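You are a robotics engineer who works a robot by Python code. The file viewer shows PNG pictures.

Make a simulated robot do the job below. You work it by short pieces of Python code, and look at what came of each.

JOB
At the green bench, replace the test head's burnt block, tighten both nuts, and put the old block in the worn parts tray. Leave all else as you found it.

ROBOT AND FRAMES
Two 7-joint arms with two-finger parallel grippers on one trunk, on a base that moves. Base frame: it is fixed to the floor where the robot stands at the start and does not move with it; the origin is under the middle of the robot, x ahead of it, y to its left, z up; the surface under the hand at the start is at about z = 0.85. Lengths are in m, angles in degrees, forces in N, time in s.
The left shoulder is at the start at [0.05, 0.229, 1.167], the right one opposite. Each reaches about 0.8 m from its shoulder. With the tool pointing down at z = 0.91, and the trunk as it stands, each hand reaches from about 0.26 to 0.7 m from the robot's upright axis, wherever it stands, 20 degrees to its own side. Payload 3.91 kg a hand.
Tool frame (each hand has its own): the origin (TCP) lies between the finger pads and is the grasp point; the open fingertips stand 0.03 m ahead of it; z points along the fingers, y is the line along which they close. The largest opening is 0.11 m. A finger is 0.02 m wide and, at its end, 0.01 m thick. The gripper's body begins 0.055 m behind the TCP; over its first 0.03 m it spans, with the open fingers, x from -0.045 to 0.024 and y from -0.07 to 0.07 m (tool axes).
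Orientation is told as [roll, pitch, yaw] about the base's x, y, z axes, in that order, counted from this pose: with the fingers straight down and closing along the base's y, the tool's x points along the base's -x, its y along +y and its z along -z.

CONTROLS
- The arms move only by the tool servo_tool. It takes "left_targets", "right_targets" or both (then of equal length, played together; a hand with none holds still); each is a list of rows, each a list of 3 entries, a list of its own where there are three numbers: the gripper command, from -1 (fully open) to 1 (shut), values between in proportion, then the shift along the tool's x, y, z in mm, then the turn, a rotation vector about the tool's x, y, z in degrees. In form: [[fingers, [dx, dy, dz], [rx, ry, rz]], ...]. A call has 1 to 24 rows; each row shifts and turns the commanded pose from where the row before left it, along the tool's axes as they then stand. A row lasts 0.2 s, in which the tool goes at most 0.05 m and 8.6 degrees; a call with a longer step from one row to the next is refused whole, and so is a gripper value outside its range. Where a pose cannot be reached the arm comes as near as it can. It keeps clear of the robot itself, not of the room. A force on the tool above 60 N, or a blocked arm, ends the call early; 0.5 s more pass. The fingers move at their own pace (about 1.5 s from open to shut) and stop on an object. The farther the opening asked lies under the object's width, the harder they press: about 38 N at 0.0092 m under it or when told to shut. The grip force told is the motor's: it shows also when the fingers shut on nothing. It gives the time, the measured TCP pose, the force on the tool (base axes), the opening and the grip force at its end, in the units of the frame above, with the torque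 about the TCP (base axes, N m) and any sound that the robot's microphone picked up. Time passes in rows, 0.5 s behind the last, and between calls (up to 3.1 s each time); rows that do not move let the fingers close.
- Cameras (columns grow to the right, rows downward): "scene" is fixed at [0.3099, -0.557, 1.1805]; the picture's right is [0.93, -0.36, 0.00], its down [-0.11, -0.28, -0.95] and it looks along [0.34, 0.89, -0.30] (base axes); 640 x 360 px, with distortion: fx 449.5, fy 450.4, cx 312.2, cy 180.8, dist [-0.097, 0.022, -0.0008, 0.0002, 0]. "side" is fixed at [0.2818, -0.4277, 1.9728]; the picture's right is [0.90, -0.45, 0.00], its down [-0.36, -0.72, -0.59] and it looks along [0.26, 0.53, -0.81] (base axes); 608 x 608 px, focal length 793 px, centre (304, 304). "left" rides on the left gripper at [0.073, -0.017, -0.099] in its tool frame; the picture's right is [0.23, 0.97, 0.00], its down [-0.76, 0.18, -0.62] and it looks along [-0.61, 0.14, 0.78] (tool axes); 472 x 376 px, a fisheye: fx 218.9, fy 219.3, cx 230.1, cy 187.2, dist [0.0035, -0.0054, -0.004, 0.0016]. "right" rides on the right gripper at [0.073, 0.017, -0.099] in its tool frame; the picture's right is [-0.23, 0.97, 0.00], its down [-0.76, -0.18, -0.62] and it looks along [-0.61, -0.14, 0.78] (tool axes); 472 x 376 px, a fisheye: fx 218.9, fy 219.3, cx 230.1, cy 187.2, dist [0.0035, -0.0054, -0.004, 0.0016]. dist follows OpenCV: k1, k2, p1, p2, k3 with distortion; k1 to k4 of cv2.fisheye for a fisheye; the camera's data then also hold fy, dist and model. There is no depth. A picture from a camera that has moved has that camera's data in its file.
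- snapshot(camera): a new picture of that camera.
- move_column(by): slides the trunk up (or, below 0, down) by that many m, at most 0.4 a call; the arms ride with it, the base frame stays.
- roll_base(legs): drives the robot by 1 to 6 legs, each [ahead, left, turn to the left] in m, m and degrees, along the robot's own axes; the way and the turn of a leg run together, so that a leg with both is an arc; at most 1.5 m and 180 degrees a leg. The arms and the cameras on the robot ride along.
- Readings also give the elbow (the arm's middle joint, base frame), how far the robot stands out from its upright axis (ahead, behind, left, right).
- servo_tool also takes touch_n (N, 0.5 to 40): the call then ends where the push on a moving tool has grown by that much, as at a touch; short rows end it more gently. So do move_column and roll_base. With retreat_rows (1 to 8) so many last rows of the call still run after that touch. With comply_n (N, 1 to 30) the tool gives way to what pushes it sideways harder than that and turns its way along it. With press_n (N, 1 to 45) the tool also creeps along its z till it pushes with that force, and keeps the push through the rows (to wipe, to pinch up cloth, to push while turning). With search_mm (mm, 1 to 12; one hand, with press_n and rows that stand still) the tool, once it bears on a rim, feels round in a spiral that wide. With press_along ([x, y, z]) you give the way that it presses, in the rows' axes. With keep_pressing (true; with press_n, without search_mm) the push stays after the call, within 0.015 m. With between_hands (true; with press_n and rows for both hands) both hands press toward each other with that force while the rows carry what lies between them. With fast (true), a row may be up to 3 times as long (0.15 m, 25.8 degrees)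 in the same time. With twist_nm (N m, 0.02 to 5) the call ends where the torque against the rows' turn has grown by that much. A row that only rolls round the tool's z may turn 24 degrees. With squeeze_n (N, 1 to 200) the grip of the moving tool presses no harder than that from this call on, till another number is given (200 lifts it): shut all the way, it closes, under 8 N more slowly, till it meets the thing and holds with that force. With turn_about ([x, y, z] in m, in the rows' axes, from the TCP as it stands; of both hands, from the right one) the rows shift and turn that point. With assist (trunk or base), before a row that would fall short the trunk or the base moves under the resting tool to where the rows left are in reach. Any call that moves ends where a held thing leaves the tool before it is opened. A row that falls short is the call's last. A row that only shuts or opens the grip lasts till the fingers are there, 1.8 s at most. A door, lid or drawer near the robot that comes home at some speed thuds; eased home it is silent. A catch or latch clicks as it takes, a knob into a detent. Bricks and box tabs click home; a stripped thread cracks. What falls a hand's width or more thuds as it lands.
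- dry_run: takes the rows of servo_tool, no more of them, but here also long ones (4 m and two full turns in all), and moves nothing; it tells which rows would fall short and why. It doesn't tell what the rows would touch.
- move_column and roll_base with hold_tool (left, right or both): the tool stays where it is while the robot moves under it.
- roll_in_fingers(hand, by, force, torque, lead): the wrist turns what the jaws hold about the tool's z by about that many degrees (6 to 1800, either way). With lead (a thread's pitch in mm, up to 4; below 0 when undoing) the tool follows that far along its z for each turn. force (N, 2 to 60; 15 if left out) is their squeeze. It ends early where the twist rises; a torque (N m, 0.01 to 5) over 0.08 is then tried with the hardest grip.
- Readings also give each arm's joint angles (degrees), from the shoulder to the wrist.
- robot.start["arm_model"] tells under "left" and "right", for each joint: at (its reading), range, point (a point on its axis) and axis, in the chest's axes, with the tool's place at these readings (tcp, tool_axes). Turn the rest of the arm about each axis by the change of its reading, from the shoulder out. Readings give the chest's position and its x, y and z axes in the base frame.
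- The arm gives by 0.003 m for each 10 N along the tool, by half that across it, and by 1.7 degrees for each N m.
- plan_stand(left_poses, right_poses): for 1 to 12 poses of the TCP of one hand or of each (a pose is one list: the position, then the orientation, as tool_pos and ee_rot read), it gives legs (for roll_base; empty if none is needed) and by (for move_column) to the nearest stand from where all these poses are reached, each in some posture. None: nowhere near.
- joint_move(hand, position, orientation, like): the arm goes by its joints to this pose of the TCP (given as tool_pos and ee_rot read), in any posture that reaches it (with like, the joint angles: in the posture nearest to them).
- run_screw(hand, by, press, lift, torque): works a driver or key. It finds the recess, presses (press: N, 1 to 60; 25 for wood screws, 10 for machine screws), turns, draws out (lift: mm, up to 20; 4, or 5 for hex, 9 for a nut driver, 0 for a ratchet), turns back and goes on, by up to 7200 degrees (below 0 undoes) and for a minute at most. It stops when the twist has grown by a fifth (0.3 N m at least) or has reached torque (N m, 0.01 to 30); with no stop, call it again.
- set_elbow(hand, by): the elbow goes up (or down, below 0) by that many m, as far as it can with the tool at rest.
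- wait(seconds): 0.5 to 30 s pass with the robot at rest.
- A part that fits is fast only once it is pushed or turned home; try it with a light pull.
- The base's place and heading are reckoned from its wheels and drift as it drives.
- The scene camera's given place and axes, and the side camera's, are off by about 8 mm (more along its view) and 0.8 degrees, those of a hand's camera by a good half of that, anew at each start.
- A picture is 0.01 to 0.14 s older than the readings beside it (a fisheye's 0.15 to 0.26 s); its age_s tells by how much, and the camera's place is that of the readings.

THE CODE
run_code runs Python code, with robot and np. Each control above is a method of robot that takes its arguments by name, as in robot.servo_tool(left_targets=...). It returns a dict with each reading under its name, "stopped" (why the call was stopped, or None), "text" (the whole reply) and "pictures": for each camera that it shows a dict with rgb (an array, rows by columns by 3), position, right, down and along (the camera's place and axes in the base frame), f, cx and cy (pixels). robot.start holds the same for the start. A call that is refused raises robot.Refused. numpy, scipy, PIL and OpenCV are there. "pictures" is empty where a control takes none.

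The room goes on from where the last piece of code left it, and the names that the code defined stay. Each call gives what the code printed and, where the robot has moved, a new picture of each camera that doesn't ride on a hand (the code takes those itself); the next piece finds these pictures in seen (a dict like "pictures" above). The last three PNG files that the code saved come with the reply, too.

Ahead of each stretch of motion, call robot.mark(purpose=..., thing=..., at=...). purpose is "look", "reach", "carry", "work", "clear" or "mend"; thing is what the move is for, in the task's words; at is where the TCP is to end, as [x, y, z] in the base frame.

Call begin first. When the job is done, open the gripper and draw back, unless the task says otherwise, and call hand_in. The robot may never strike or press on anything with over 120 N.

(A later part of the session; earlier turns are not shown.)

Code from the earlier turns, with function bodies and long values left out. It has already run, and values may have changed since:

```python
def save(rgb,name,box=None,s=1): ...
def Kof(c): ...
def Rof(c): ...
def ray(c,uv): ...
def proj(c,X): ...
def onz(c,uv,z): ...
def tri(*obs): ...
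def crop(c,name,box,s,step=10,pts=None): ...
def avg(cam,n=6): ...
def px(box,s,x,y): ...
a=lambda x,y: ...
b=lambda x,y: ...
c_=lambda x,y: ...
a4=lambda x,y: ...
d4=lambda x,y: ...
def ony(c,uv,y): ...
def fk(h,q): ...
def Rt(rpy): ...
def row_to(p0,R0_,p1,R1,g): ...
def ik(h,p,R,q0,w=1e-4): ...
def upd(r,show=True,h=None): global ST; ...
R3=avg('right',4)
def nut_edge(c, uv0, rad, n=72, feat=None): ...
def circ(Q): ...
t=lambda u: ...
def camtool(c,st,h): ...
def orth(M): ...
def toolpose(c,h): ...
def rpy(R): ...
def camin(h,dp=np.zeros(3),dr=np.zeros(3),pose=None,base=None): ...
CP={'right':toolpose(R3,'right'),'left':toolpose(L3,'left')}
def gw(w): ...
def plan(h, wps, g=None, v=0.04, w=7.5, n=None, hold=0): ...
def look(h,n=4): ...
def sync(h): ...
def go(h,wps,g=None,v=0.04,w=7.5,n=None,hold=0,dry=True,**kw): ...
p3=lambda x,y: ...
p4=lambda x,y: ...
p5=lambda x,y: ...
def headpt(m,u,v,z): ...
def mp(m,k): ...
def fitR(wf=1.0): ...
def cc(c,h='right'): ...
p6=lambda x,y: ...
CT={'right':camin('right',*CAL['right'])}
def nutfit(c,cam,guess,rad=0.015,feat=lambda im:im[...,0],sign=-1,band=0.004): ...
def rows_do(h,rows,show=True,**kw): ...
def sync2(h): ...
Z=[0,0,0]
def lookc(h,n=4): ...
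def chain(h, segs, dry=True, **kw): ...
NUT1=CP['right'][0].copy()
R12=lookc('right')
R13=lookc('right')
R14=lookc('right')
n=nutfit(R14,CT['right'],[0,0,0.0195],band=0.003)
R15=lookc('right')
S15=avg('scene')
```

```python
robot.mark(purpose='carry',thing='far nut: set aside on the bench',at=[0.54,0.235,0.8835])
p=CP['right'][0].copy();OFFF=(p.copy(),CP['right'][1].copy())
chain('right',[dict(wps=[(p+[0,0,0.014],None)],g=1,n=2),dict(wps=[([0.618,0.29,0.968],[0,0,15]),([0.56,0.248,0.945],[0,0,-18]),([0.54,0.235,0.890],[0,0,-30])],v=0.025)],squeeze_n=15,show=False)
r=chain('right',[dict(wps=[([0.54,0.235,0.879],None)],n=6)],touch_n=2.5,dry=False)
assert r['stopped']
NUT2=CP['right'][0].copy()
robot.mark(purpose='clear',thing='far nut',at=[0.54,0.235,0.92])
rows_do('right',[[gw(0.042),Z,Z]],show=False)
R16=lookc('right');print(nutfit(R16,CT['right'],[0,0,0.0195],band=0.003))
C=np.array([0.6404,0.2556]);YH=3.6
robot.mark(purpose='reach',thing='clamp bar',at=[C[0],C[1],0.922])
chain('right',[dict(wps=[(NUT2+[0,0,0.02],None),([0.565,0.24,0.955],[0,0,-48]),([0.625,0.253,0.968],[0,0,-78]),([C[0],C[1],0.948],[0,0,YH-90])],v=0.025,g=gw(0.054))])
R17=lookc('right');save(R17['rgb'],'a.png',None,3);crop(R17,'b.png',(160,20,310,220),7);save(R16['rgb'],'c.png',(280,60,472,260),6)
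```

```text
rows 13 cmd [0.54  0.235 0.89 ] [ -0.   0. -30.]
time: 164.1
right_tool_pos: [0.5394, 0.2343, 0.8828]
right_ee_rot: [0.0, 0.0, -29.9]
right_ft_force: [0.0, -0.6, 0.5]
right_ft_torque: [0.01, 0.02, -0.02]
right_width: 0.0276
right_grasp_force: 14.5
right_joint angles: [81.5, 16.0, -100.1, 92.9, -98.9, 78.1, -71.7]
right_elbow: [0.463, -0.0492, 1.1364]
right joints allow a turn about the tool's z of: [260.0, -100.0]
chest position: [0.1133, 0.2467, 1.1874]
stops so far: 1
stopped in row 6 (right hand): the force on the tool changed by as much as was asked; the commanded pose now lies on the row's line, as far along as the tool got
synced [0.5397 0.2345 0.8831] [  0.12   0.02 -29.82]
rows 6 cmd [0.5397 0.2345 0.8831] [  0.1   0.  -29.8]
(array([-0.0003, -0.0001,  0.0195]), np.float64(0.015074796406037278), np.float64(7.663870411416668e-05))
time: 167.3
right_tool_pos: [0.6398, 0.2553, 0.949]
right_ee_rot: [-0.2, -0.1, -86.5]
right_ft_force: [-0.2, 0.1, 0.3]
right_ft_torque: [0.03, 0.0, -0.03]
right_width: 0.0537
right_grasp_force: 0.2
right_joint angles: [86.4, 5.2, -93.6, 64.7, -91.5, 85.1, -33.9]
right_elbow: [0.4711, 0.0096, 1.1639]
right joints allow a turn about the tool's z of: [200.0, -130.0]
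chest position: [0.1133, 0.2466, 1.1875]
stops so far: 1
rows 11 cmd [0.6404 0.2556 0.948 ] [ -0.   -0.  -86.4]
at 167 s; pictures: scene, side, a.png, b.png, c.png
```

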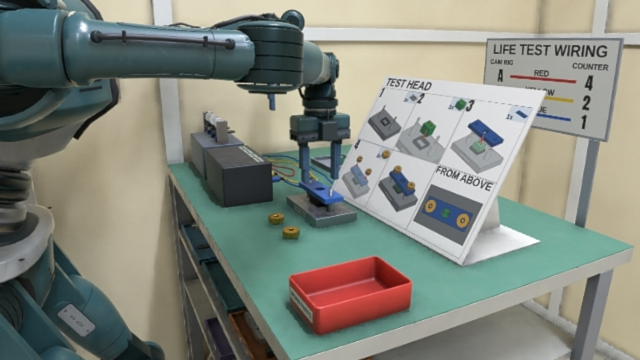

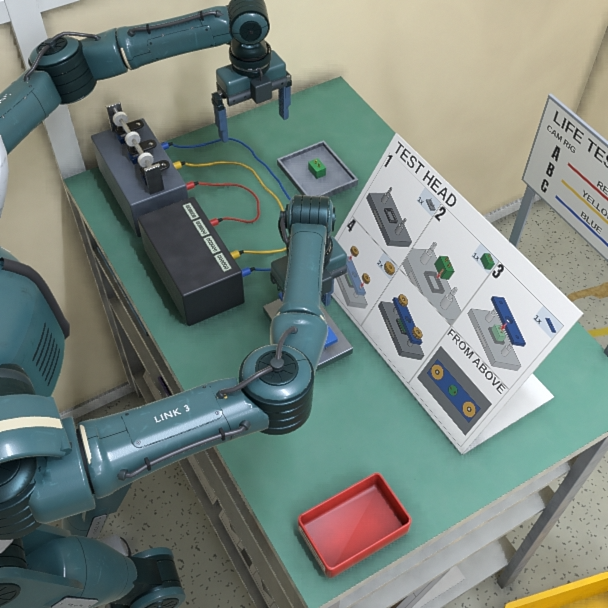

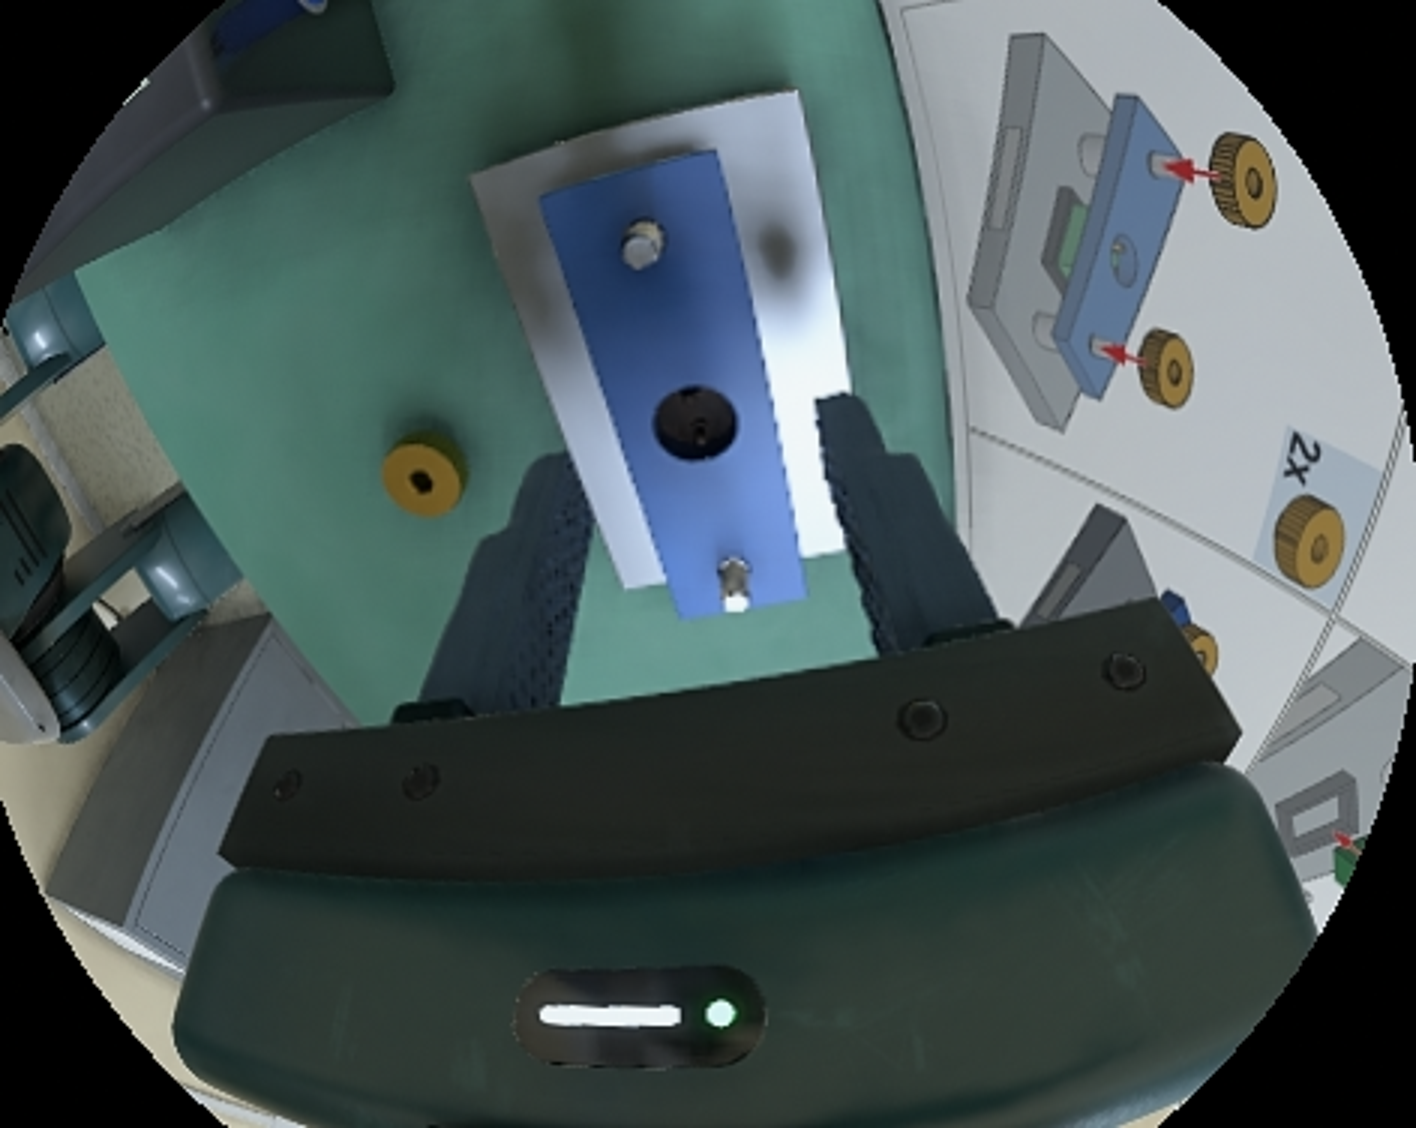

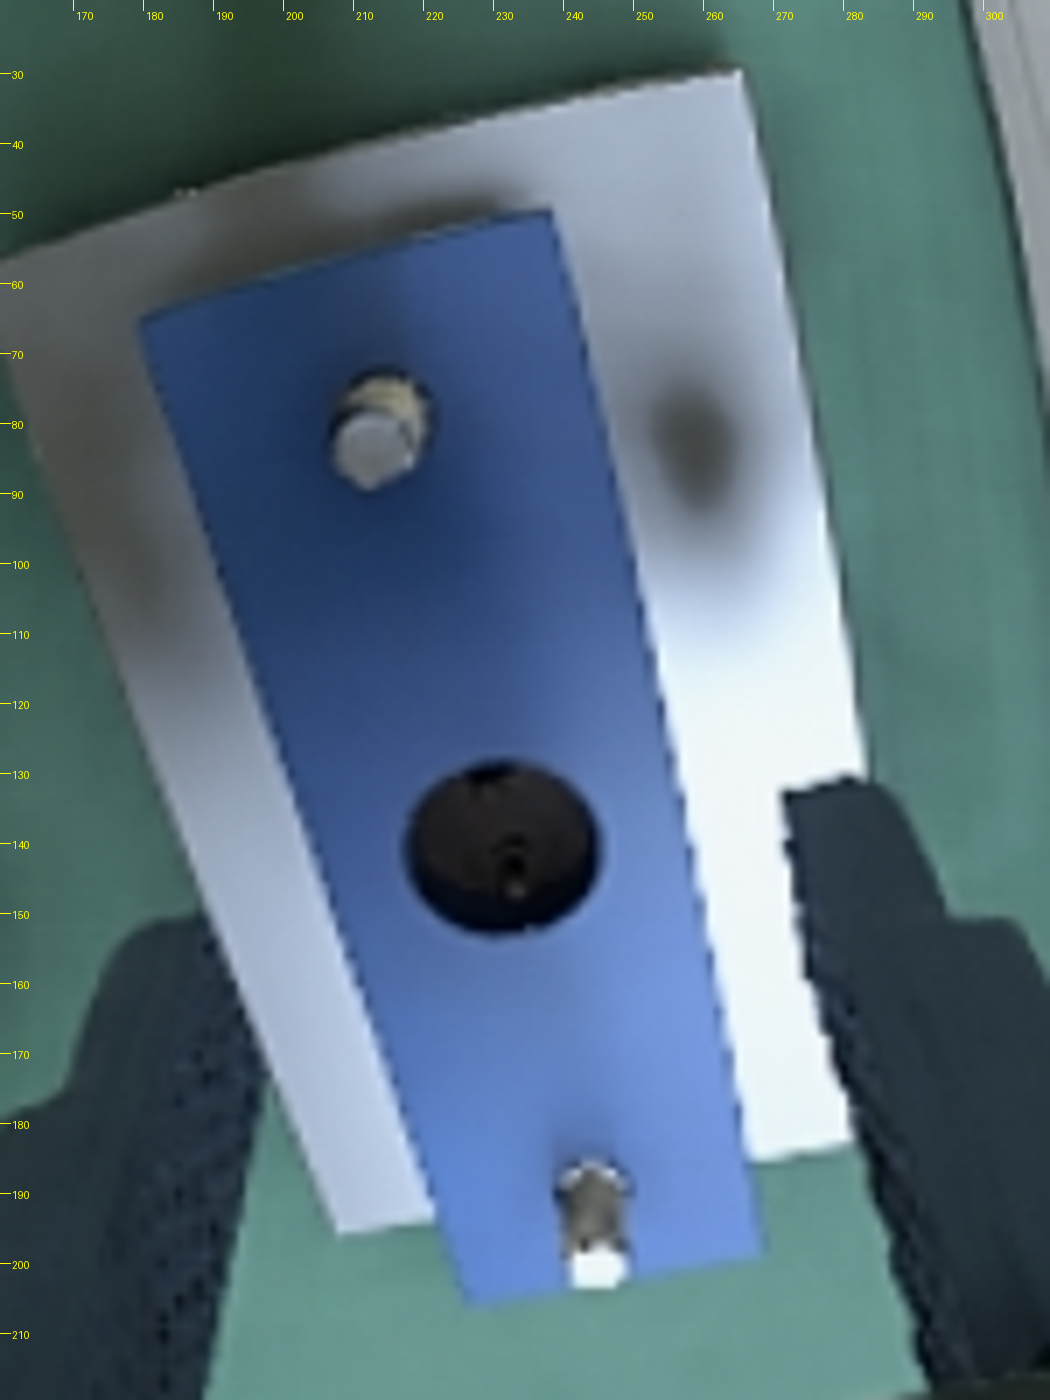

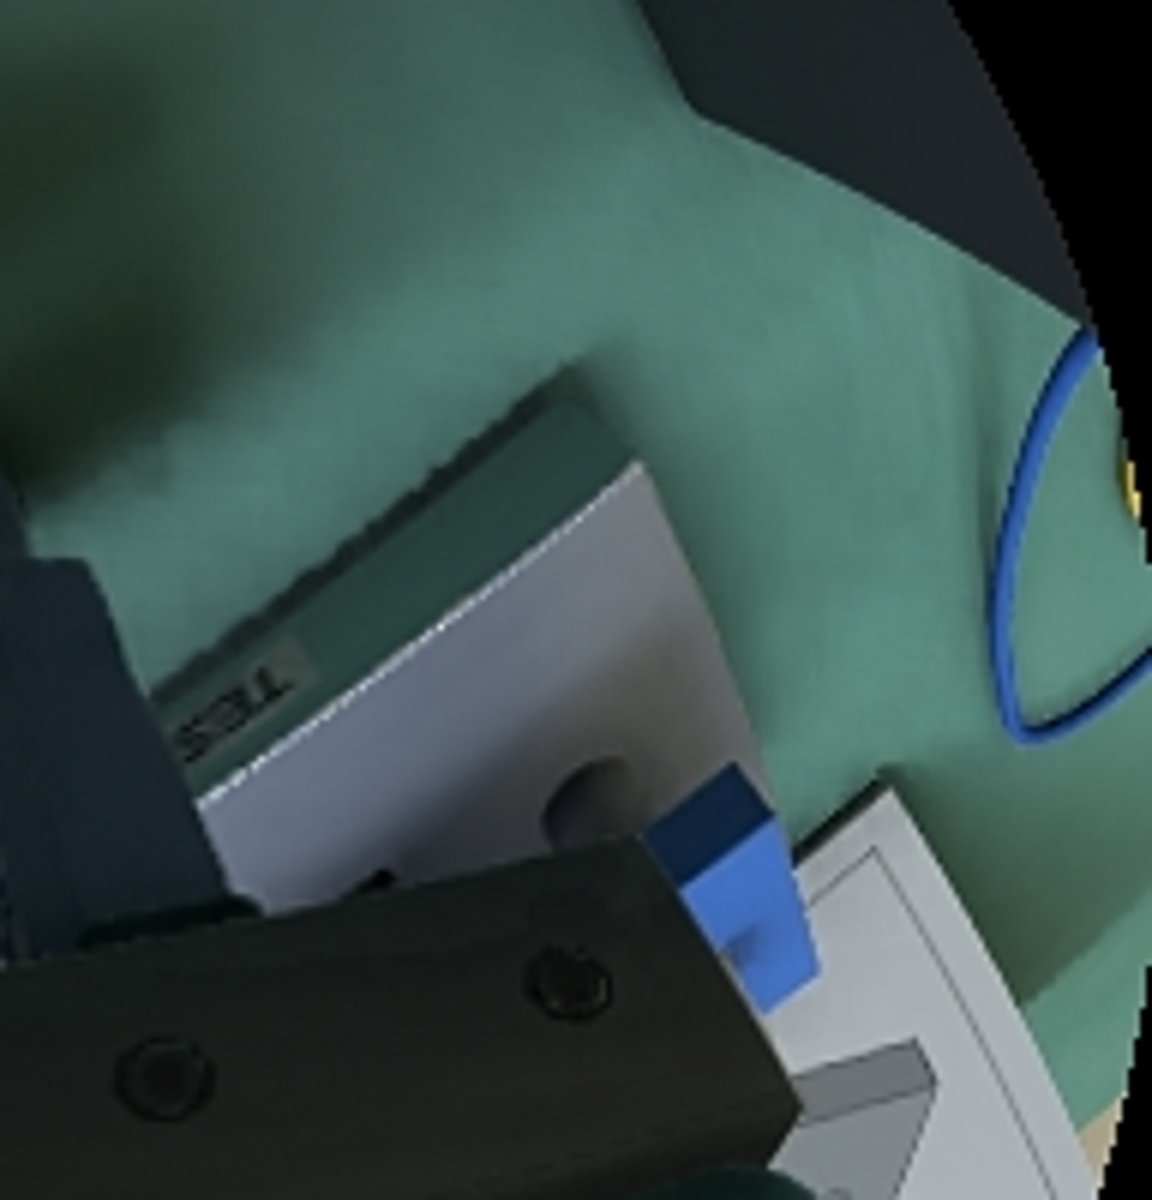

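```python
p17=lambda x,y:px((160,20),7,x,y);p16=lambda x,y:px((280,60),6,x,y)
c=cc(R17)
Q=onz(c,np.array([p17(136,319),p17(552,208),p17(765,1250),p17(467,1308)]),0.8995);print(Q,Q.mean(0))
print(np.degrees(np.arctan2(-(Q[0]-Q[3])[0],(Q[0]-Q[3])[1])),np.degrees(np.arctan2(-(Q[1]-Q[2])[0],(Q[1]-Q[2])[1])),[np.linalg.norm(Q[i]-Q[i-1]) for i in range(4)])
print('studs',onz(c,p17(372,452),0.915),onz(c,p17(598,1268),0.915))
X,e=tri((c,p17(136,319)),(cc(R16),p16(775,815)));print(X,e)
def atxy(c,uv,xy):
    d=ray(c,uv);t=(np.array(xy[:2])-c['position'][:2])@d[:2]/(d[:2]@d[:2]);return c['position']+t*d
print(atxy(cc(R16),p16(736,762),X),atxy(cc(R16),p16(775,815),X))
X,e=tri((c,np.array((470,177))/3-.5),(cc(R16),p16(640,460)));print(X,e,atxy(cc(R16),p16(570,395),X))
```

```text
[[0.6152 0.3189 0.8995]
 [0.6552 0.3218 0.8995]
 [0.6643 0.1934 0.8995]
 [0.6239 0.1896 0.8995]] [0.6396 0.2559 0.8995]
3.862522306067915 4.049570138394031 [np.float64(0.12965196443582472), np.float64(0.04008966004671131), np.float64(0.1287335551325184), np.float64(0.04052338136071526)]
studs [0.6363 0.3039 0.915 ] [0.6432 0.2081 0.915 ]
[0.6156 0.3195 0.9017] [array([-0.3, -0.5]), array([-0.4,  0.4])]
[0.6155 0.3201 0.8927] [0.6155 0.3199 0.9017]
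[0.5905 0.3281 0.8691] [array([-0.5, -0.8]), array([-0.8,  0.8])] [0.59   0.3293 0.8527]
at 167 s; pictures: none, as the robot has not moved
```

```python
C=np.array([0.6398,0.2559]);YH=4.0
chain('right',[dict(wps=[([C[0],C[1],0.9222],[0,0,YH-90])],v=0.01,g=gw(0.051))],dry=False,show=False)
R18=lookc('right')
rows_do('right',[[1,Z,Z],[1,Z,Z]],squeeze_n=20)
R19=lookc('right');crop(R19,'a.png',(140,20,320,250),5);BARG=CP['right'][0].copy();print(R19['mpose'][0])
S19=avg('scene');crop(S19,'b.png',(275,140,370,245),10)
```

```text
rows 4 cmd [0.6398 0.2559 0.9222] [ -0.   0. -86.]
time: 169.7
right_tool_pos: [0.6391, 0.2558, 0.9243]
right_ee_rot: [-0.2, -0.3, -85.8]
right_ft_force: [0.8, 0.2, -0.1]
right_mean force: [0.13, 0.33, 0.04]
right_ft_torque: [0.03, 0.03, 0.0]
right_width: 0.0393
right_grasp_force: 18.5
right_joint angles: [84.0, 4.7, -94.9, 63.5, -92.9, 82.8, -34.9]
right_elbow: [0.4711, 0.0115, 1.1494]
right joints allow a turn about the tool's z of: [210.0, -130.0]
chest position: [0.1134, 0.2467, 1.1874]
stops so far: 1
[0.6401 0.2564 0.9233]
at 170 s; pictures: scene, side, a.png, b.png
```

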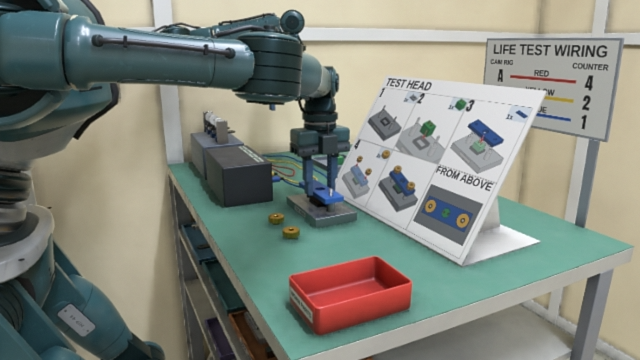

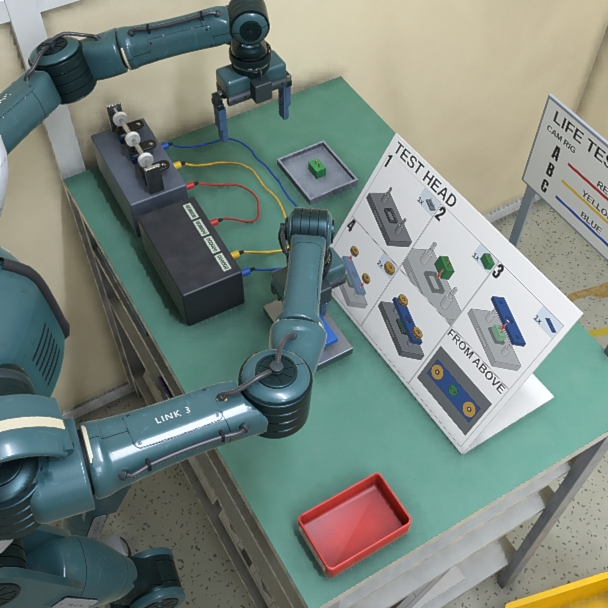

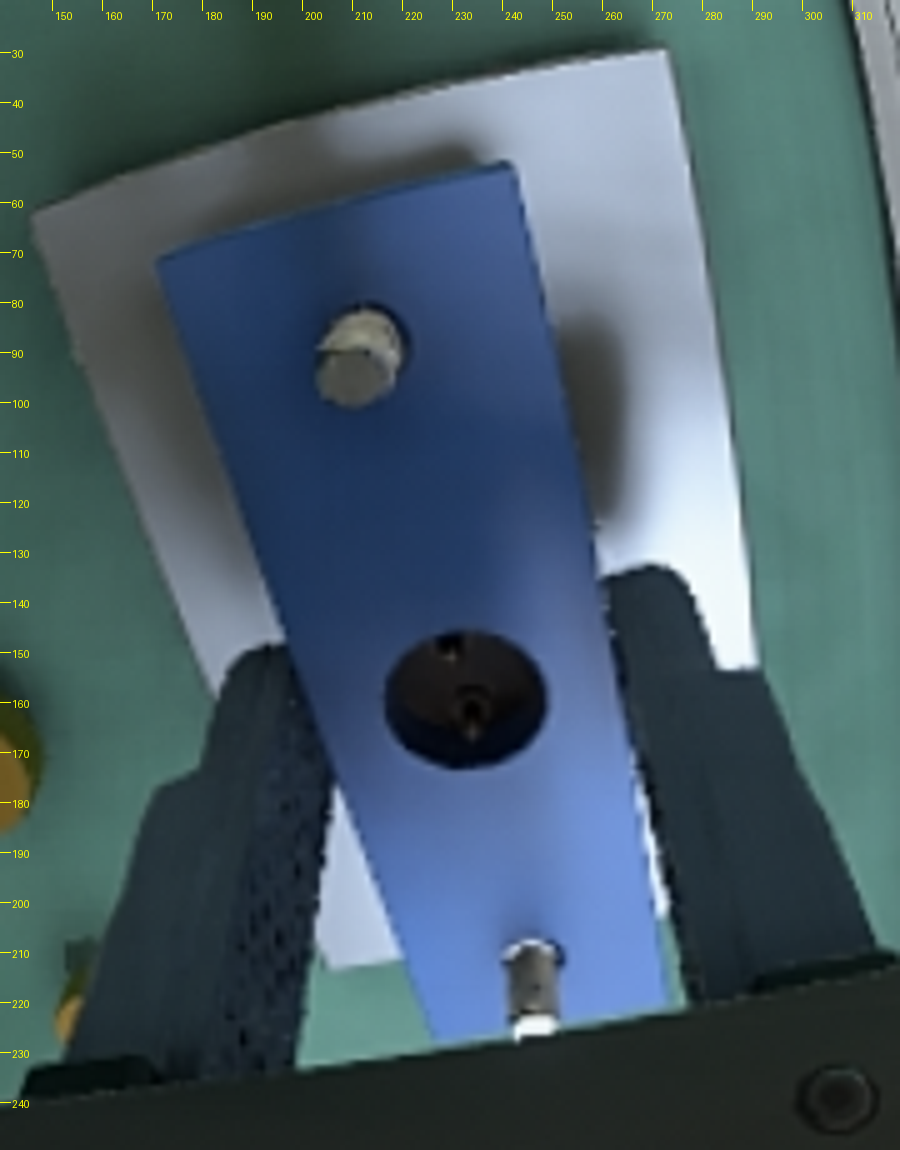

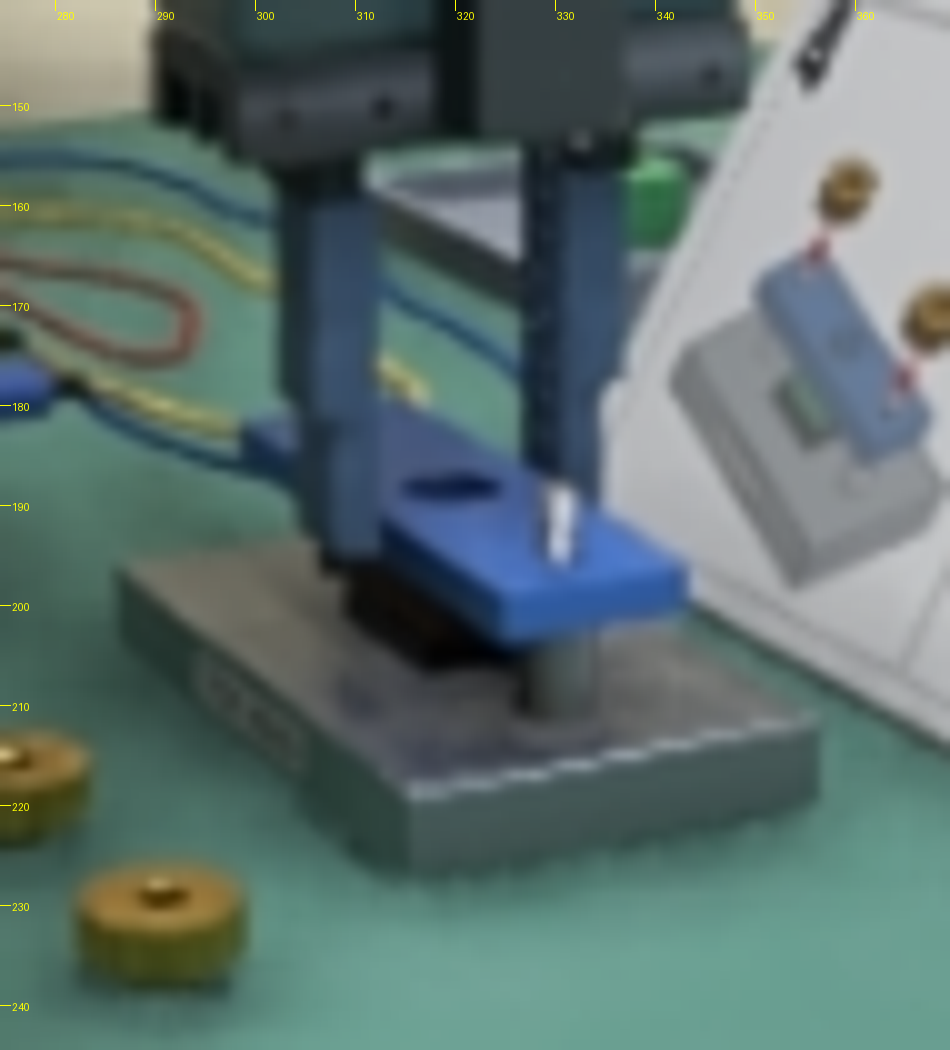

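```python
robot.mark(purpose='carry',thing='clamp bar: set aside on the bench',at=[0.635,0.085,0.881])
r=chain('right',[dict(wps=[(BARG+[0,0,0.031],None)],n=6)],touch_n=10,dry=False)
assert not r['stopped']
R20=lookc('right');crop(R20,'a.png',(140,20,320,250),5)
chain('right',[dict(wps=[([0.6395,0.24,0.963],None),([0.636,0.12,0.955],None),([0.635,0.087,0.915],None),([0.635,0.085,0.888],None)],v=0.03)],show=False)
r=chain('right',[dict(wps=[([0.635,0.085,0.876],None)],n=6)],touch_n=2.5,dry=False)
R21=lookc('right');save(R21['rgb'],'b.png',None,3)
```

```text
time: 171.4
right_tool_pos: [0.6403, 0.2565, 0.954]
right_ee_rot: [-0.2, -0.3, -85.9]
right_ft_force: [0.2, 0.2, -0.1]
right_ft_torque: [-0.02, 0.02, -0.01]
right_width: 0.0393
right_grasp_force: 18.3
right_joint angles: [86.8, 5.3, -93.4, 64.8, -91.3, 85.5, -34.5]
right_elbow: [0.4719, 0.0082, 1.1665]
right joints allow a turn about the tool's z of: [200.0, -130.0]
chest position: [0.1134, 0.2467, 1.1874]
stops so far: 1
rows 6 cmd [0.6398 0.2559 0.9532] [ -0.   0. -86.]
rows 10 cmd [0.635 0.085 0.888] [ -0.   0. -86.]
time: 175.4
right_tool_pos: [0.6344, 0.0842, 0.8815]
right_ee_rot: [-0.2, -0.3, -85.8]
right_ft_force: [-1.0, 0.3, 0.2]
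right_ft_torque: [-0.01, -0.02, -0.04]
right_width: 0.0393
right_grasp_force: 18.6
right_joint angles: [80.2, 31.4, -96.1, 80.4, -96.5, 77.8, -44.0]
right_elbow: [0.4341, -0.1286, 1.1397]
right joints allow a turn about the tool's z of: [220.0, -120.0]
chest position: [0.1133, 0.2467, 1.1874]
stops so far: 1
stopped in row 6 (right hand): the force on the tool changed by as much as was asked; the commanded pose now lies on the row's line, as far along as the tool got
synced [0.6349 0.0842 0.881 ] [ -0.18  -0.2  -85.9 ]
rows 6 cmd [0.6349 0.0842 0.881 ] [ -0.2  -0.2 -85.9]
at 175 s; pictures: scene, side, a.png, b.png
```

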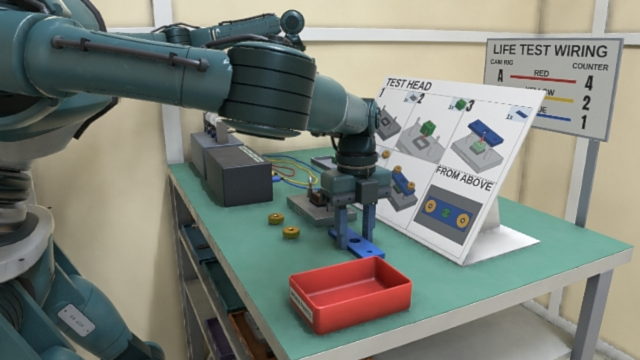

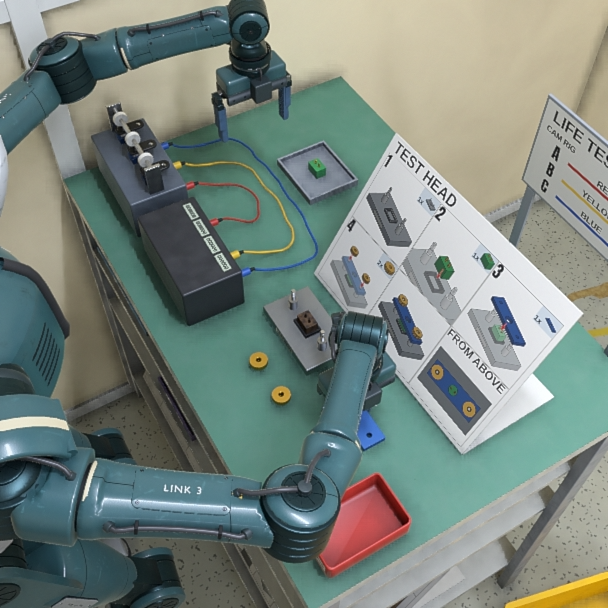

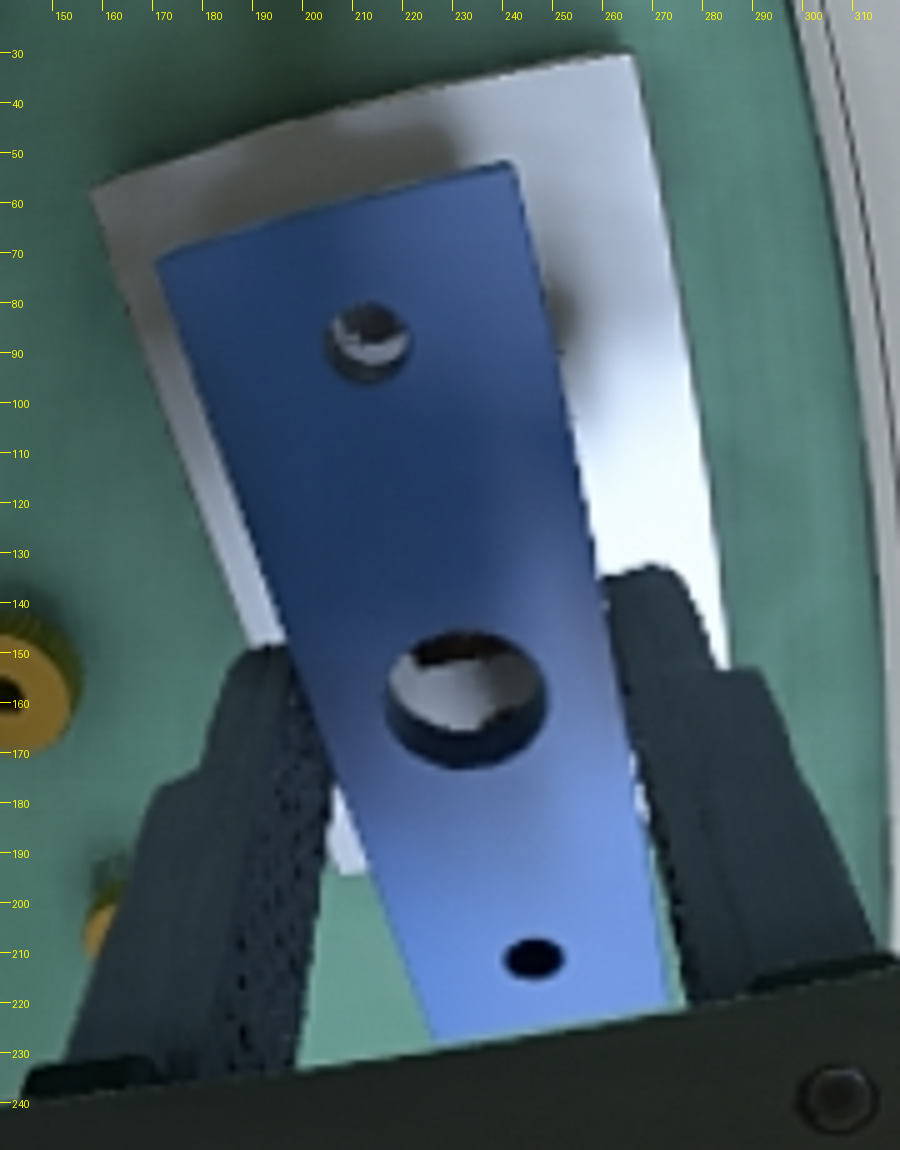

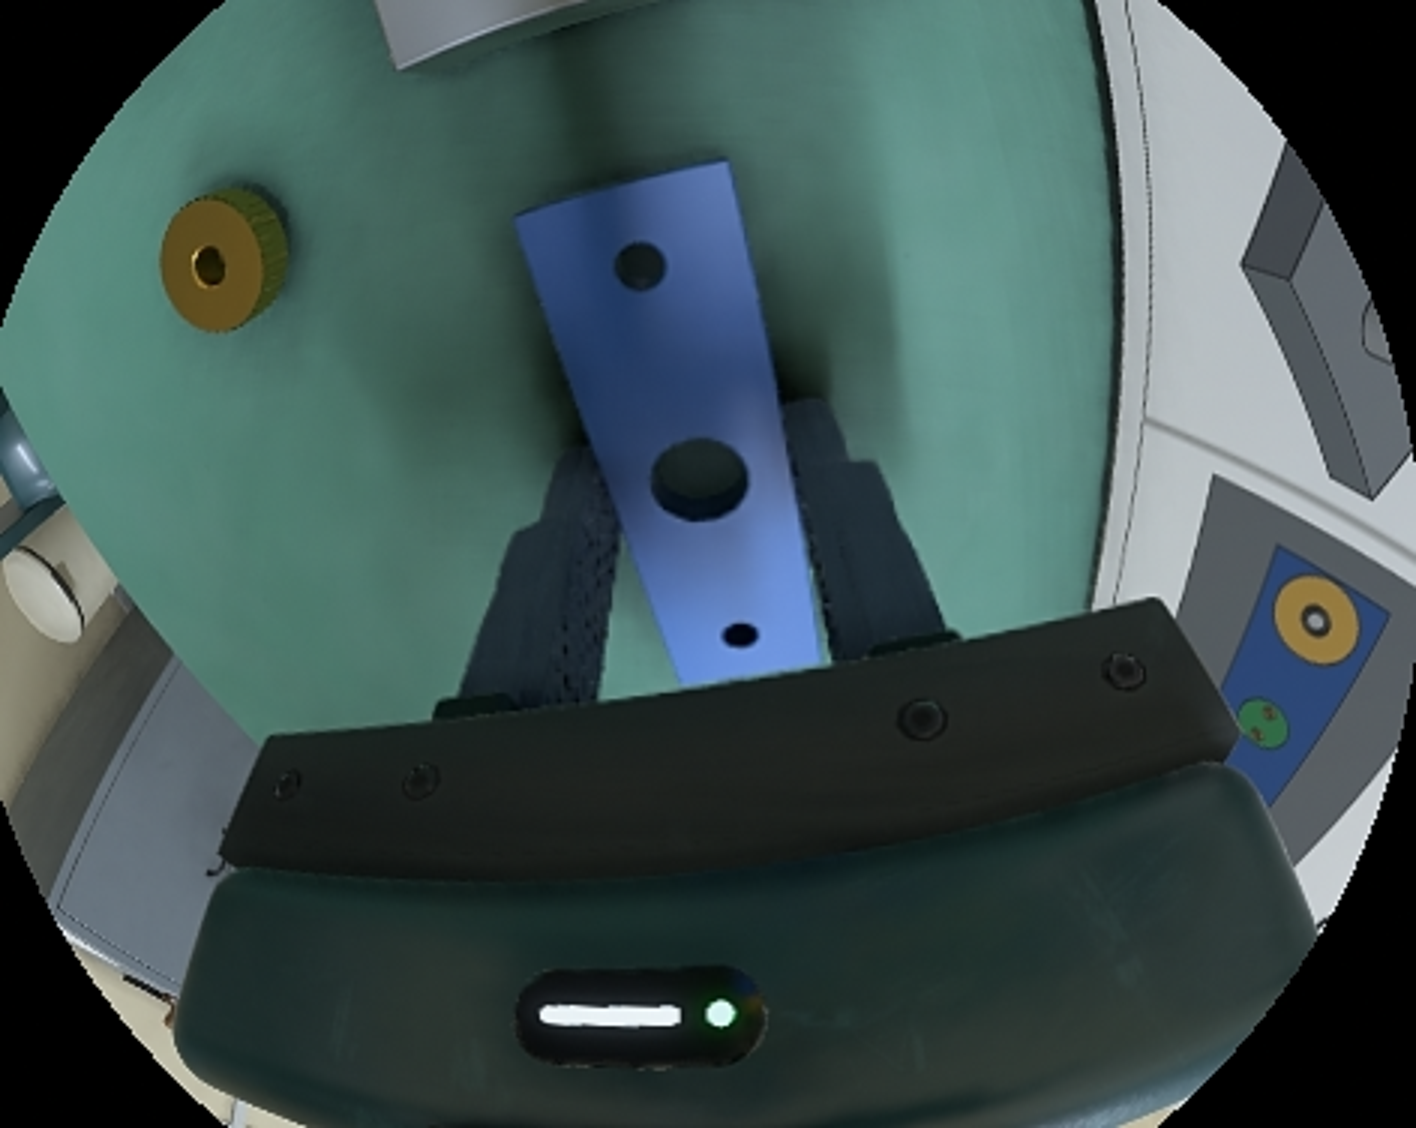

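```python
CP['right']=(np.array([0.635,0.085,0.8805]),Rt([0,0,-86]));BARP=CP['right'][0].copy()
robot.mark(purpose='clear',thing='clamp bar',at=[0.635,0.085,0.91])
rows_do('right',[[gw(0.051),Z,Z]],show=False)
R22=lookc('right')
robot.mark(purpose='reach',thing='burnt block',at=[C[0],C[1],0.907])
chain('right',[dict(wps=[(BARP+[0,0,0.022],None),([0.636,0.125,0.955],None),([0.639,0.225,0.963],None),([C[0],C[1],0.94],None)],v=0.03,g=lambda t:gw(0.051) if t<0.3 else gw(0.036))])
R23=lookc('right');save(R23['rgb'],'a.png',None,3);crop(np.asarray(R23['rgb'])**0.6*255**0.4,'b.png',(190,100,270,180),13)
```

```text
time: 178.3
right_tool_pos: [0.6399, 0.2554, 0.9399]
right_ee_rot: [0.0, -0.2, -86.1]
right_ft_force: [0.0, -0.1, -0.4]
right_ft_torque: [0.02, 0.01, 0.03]
right_width: 0.0359
right_grasp_force: 0.0
right_joint angles: [84.9, 5.3, -92.9, 64.8, -93.3, 85.0, -34.2]
right_elbow: [0.475, 0.0128, 1.1559]
right joints allow a turn about the tool's z of: [210.0, -130.0]
chest position: [0.1134, 0.2469, 1.1875]
stops so far: 1
rows 10 cmd [0.6398 0.2559 0.94  ] [  0.   0. -86.]
at 178 s; pictures: scene, side, a.png, b.png
```

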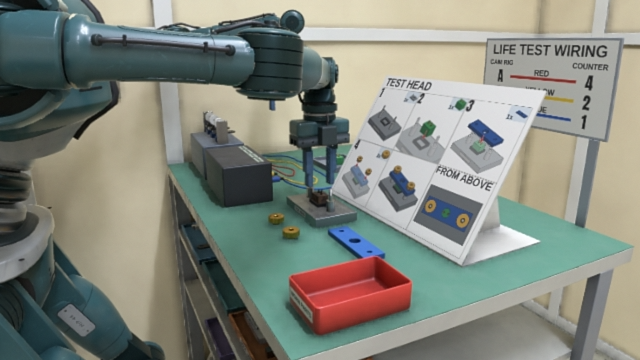

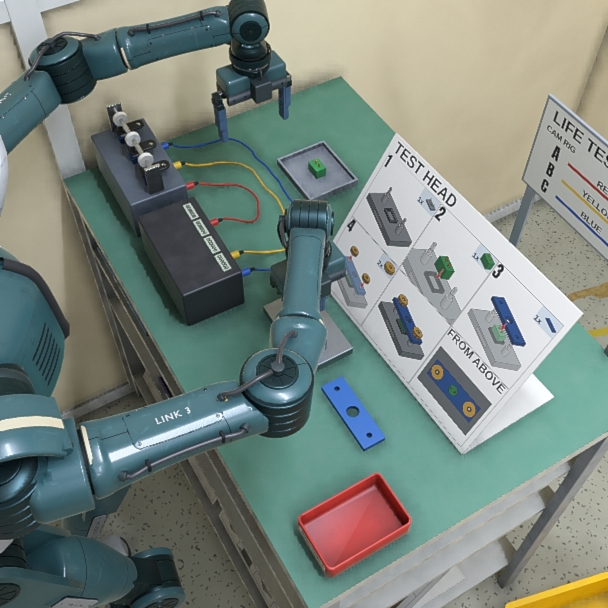

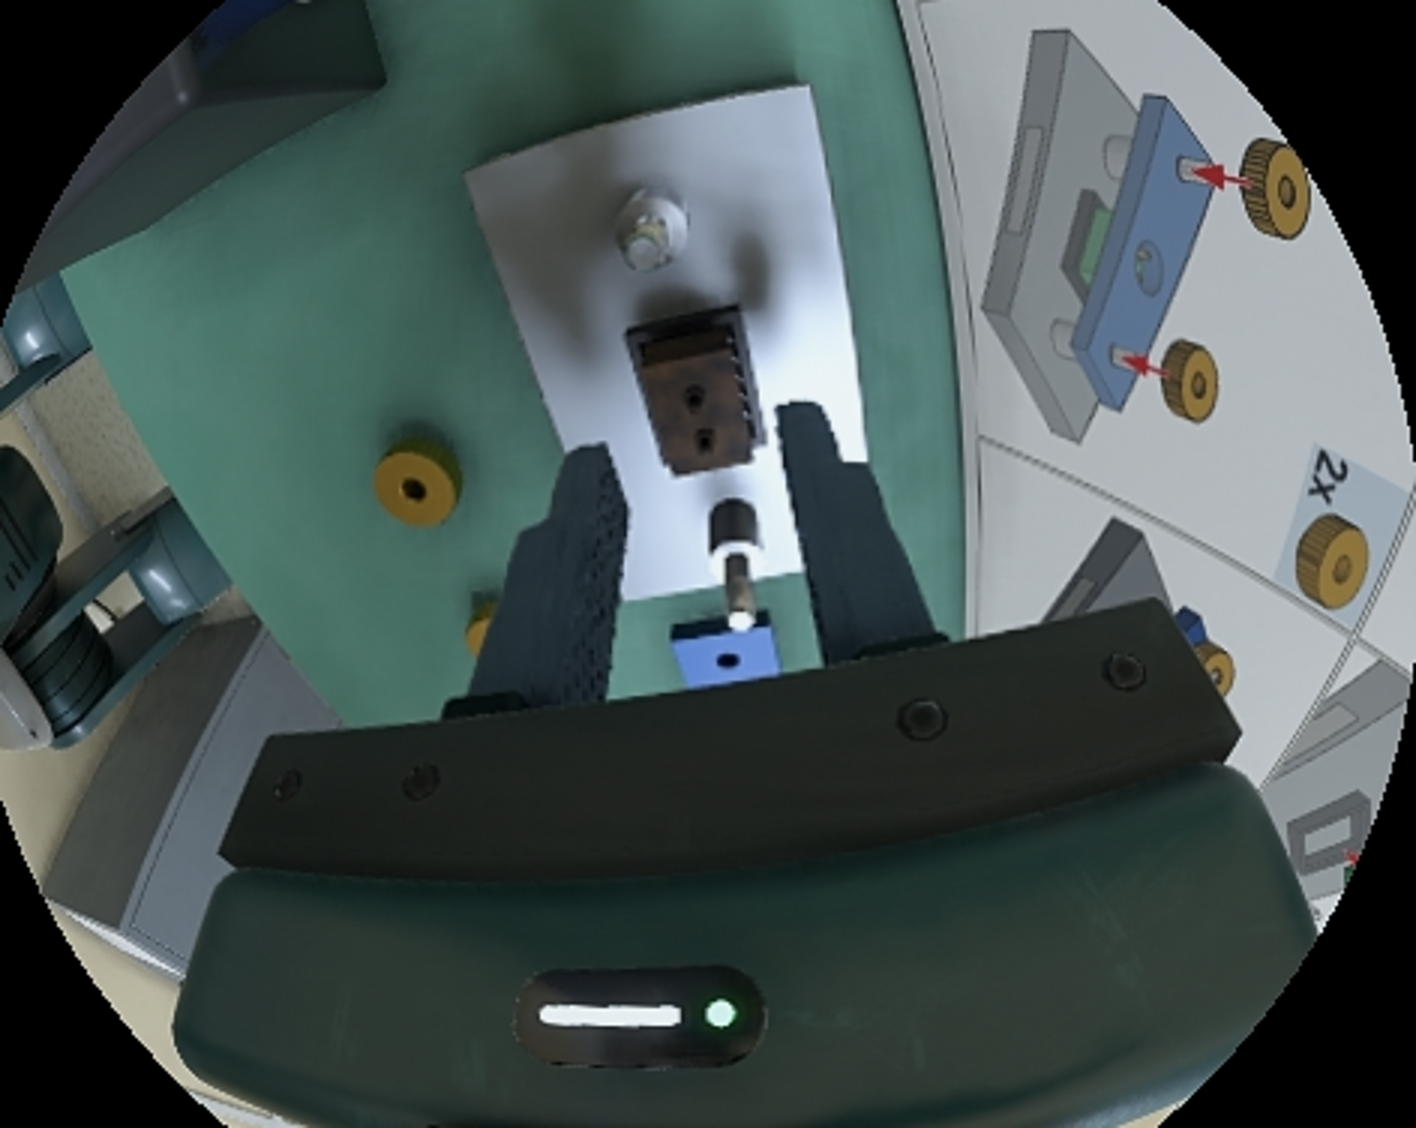

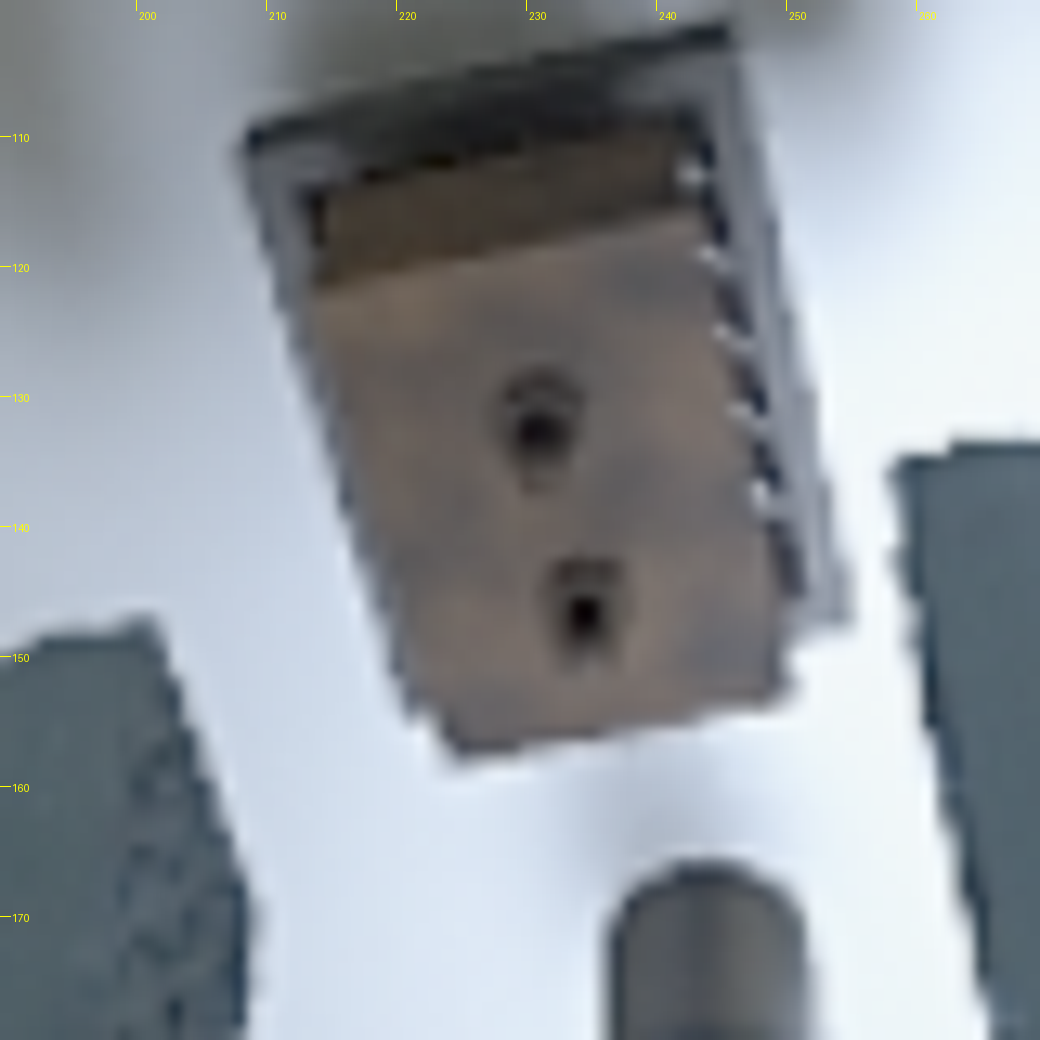

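```python
p23=lambda x,y:px((190,100),13,x,y);c=cc(R23)
Q=onz(c,np.array([p23(310,296),p23(700,208),p23(792,700),p23(450,765)]),0.890);print(Q,Q.mean(0),[np.linalg.norm(Q[i]-Q[i-1]).round(4) for i in range(4)])
Q2=onz(c,np.array([p23(240,158),p23(735,48),p23(855,625),p23(405,722)]),0.8725);print(Q2,Q2.mean(0),[np.linalg.norm(Q2[i]-Q2[i-1]).round(4) for i in range(4)])
print('red',onz(cc(R3),np.array([(138,400),(212,335),(296,505),(228,535)])/3-.5,0.888))
chain('right',[dict(wps=[([C[0],C[1],0.907],None)],v=0.012)],dry=False,show=False)
R24=lookc('right')
rows_do('right',[[1,Z,Z],[1,Z,Z]],squeeze_n=15)
R25=lookc('right')
robot.mark(purpose='carry',thing='old block to the worn parts tray',at=[0.54,-0.093,0.894])
r=chain('right',[dict(wps=[([C[0],C[1],0.922],None)],n=3)],touch_n=12,dry=False)
R26=lookc('right');crop(np.asarray(R24['rgb'])**0.6*255**0.4,'a.png',(185,105,285,205),10);crop(np.asarray(R26['rgb'])**0.6*255**0.4,'b.png',(185,105,285,205),10)
```

```text
[[0.6284 0.2726 0.89  ]
 [0.6507 0.2744 0.89  ]
 [0.6522 0.2422 0.89  ]
 [0.6308 0.2408 0.89  ]] [0.6406 0.2575 0.89  ] [np.float64(0.032), np.float64(0.0224), np.float64(0.0323), np.float64(0.0214)]
[[0.6234 0.2758 0.8725]
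 [0.6542 0.278  0.8725]
 [0.6572 0.2371 0.8725]
 [0.6261 0.2342 0.8725]] [0.6402 0.2563 0.8725] [np.float64(0.0417), np.float64(0.0309), np.float64(0.0411), np.float64(0.0312)]
red [[ 0.4852 -0.1312  0.888 ]
 [ 0.4722 -0.0269  0.888 ]
 [ 0.6132 -0.0331  0.888 ]
 [ 0.6194 -0.1199  0.888 ]]
rows 4 cmd [0.6398 0.2559 0.907 ] [  0.   0. -86.]
time: 180.5
right_tool_pos: [0.6404, 0.2563, 0.9059]
right_ee_rot: [0.0, -0.2, -86.1]
right_ft_force: [-0.2, -0.5, 0.2]
right_mean force: [-0.44, -0.13, -0.04]
right_ft_torque: [0.01, 0.01, -0.03]
right_width: 0.0306
right_grasp_force: 15.3
right_joint angles: [81.8, 4.6, -94.5, 62.9, -95.1, 81.9, -34.9]
right_elbow: [0.4681, 0.0129, 1.1407]
right joints allow a turn about the tool's z of: [210.0, -130.0]
chest position: [0.1133, 0.2466, 1.1874]
stops so far: 1
time: 181.3
right_tool_pos: [0.6399, 0.2555, 0.9177]
right_ee_rot: [0.0, -0.1, -86.1]
right_ft_force: [-1.1, -0.5, 0.3]
right_ft_torque: [0.01, -0.04, -0.02]
right_width: 0.0214
right_grasp_force: 14.5
right_joint angles: [82.9, 4.9, -93.9, 63.7, -94.5, 82.9, -34.6]
right_elbow: [0.4683, 0.0105, 1.147]
right joints allow a turn about the tool's z of: [210.0, -130.0]
chest position: [0.1133, 0.2467, 1.1874]
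stops so far: 1
stopped in row 3 (right hand): the held thing left the tool; the commanded pose is now the measured one
synced [0.6403 0.2552 0.9178] [  0.03  -0.21 -86.14]
rows 3 cmd [0.6403 0.2552 0.9178] [  0.   -0.2 -86.1]
at 181 s; pictures: scene, side, a.png, b.png
```

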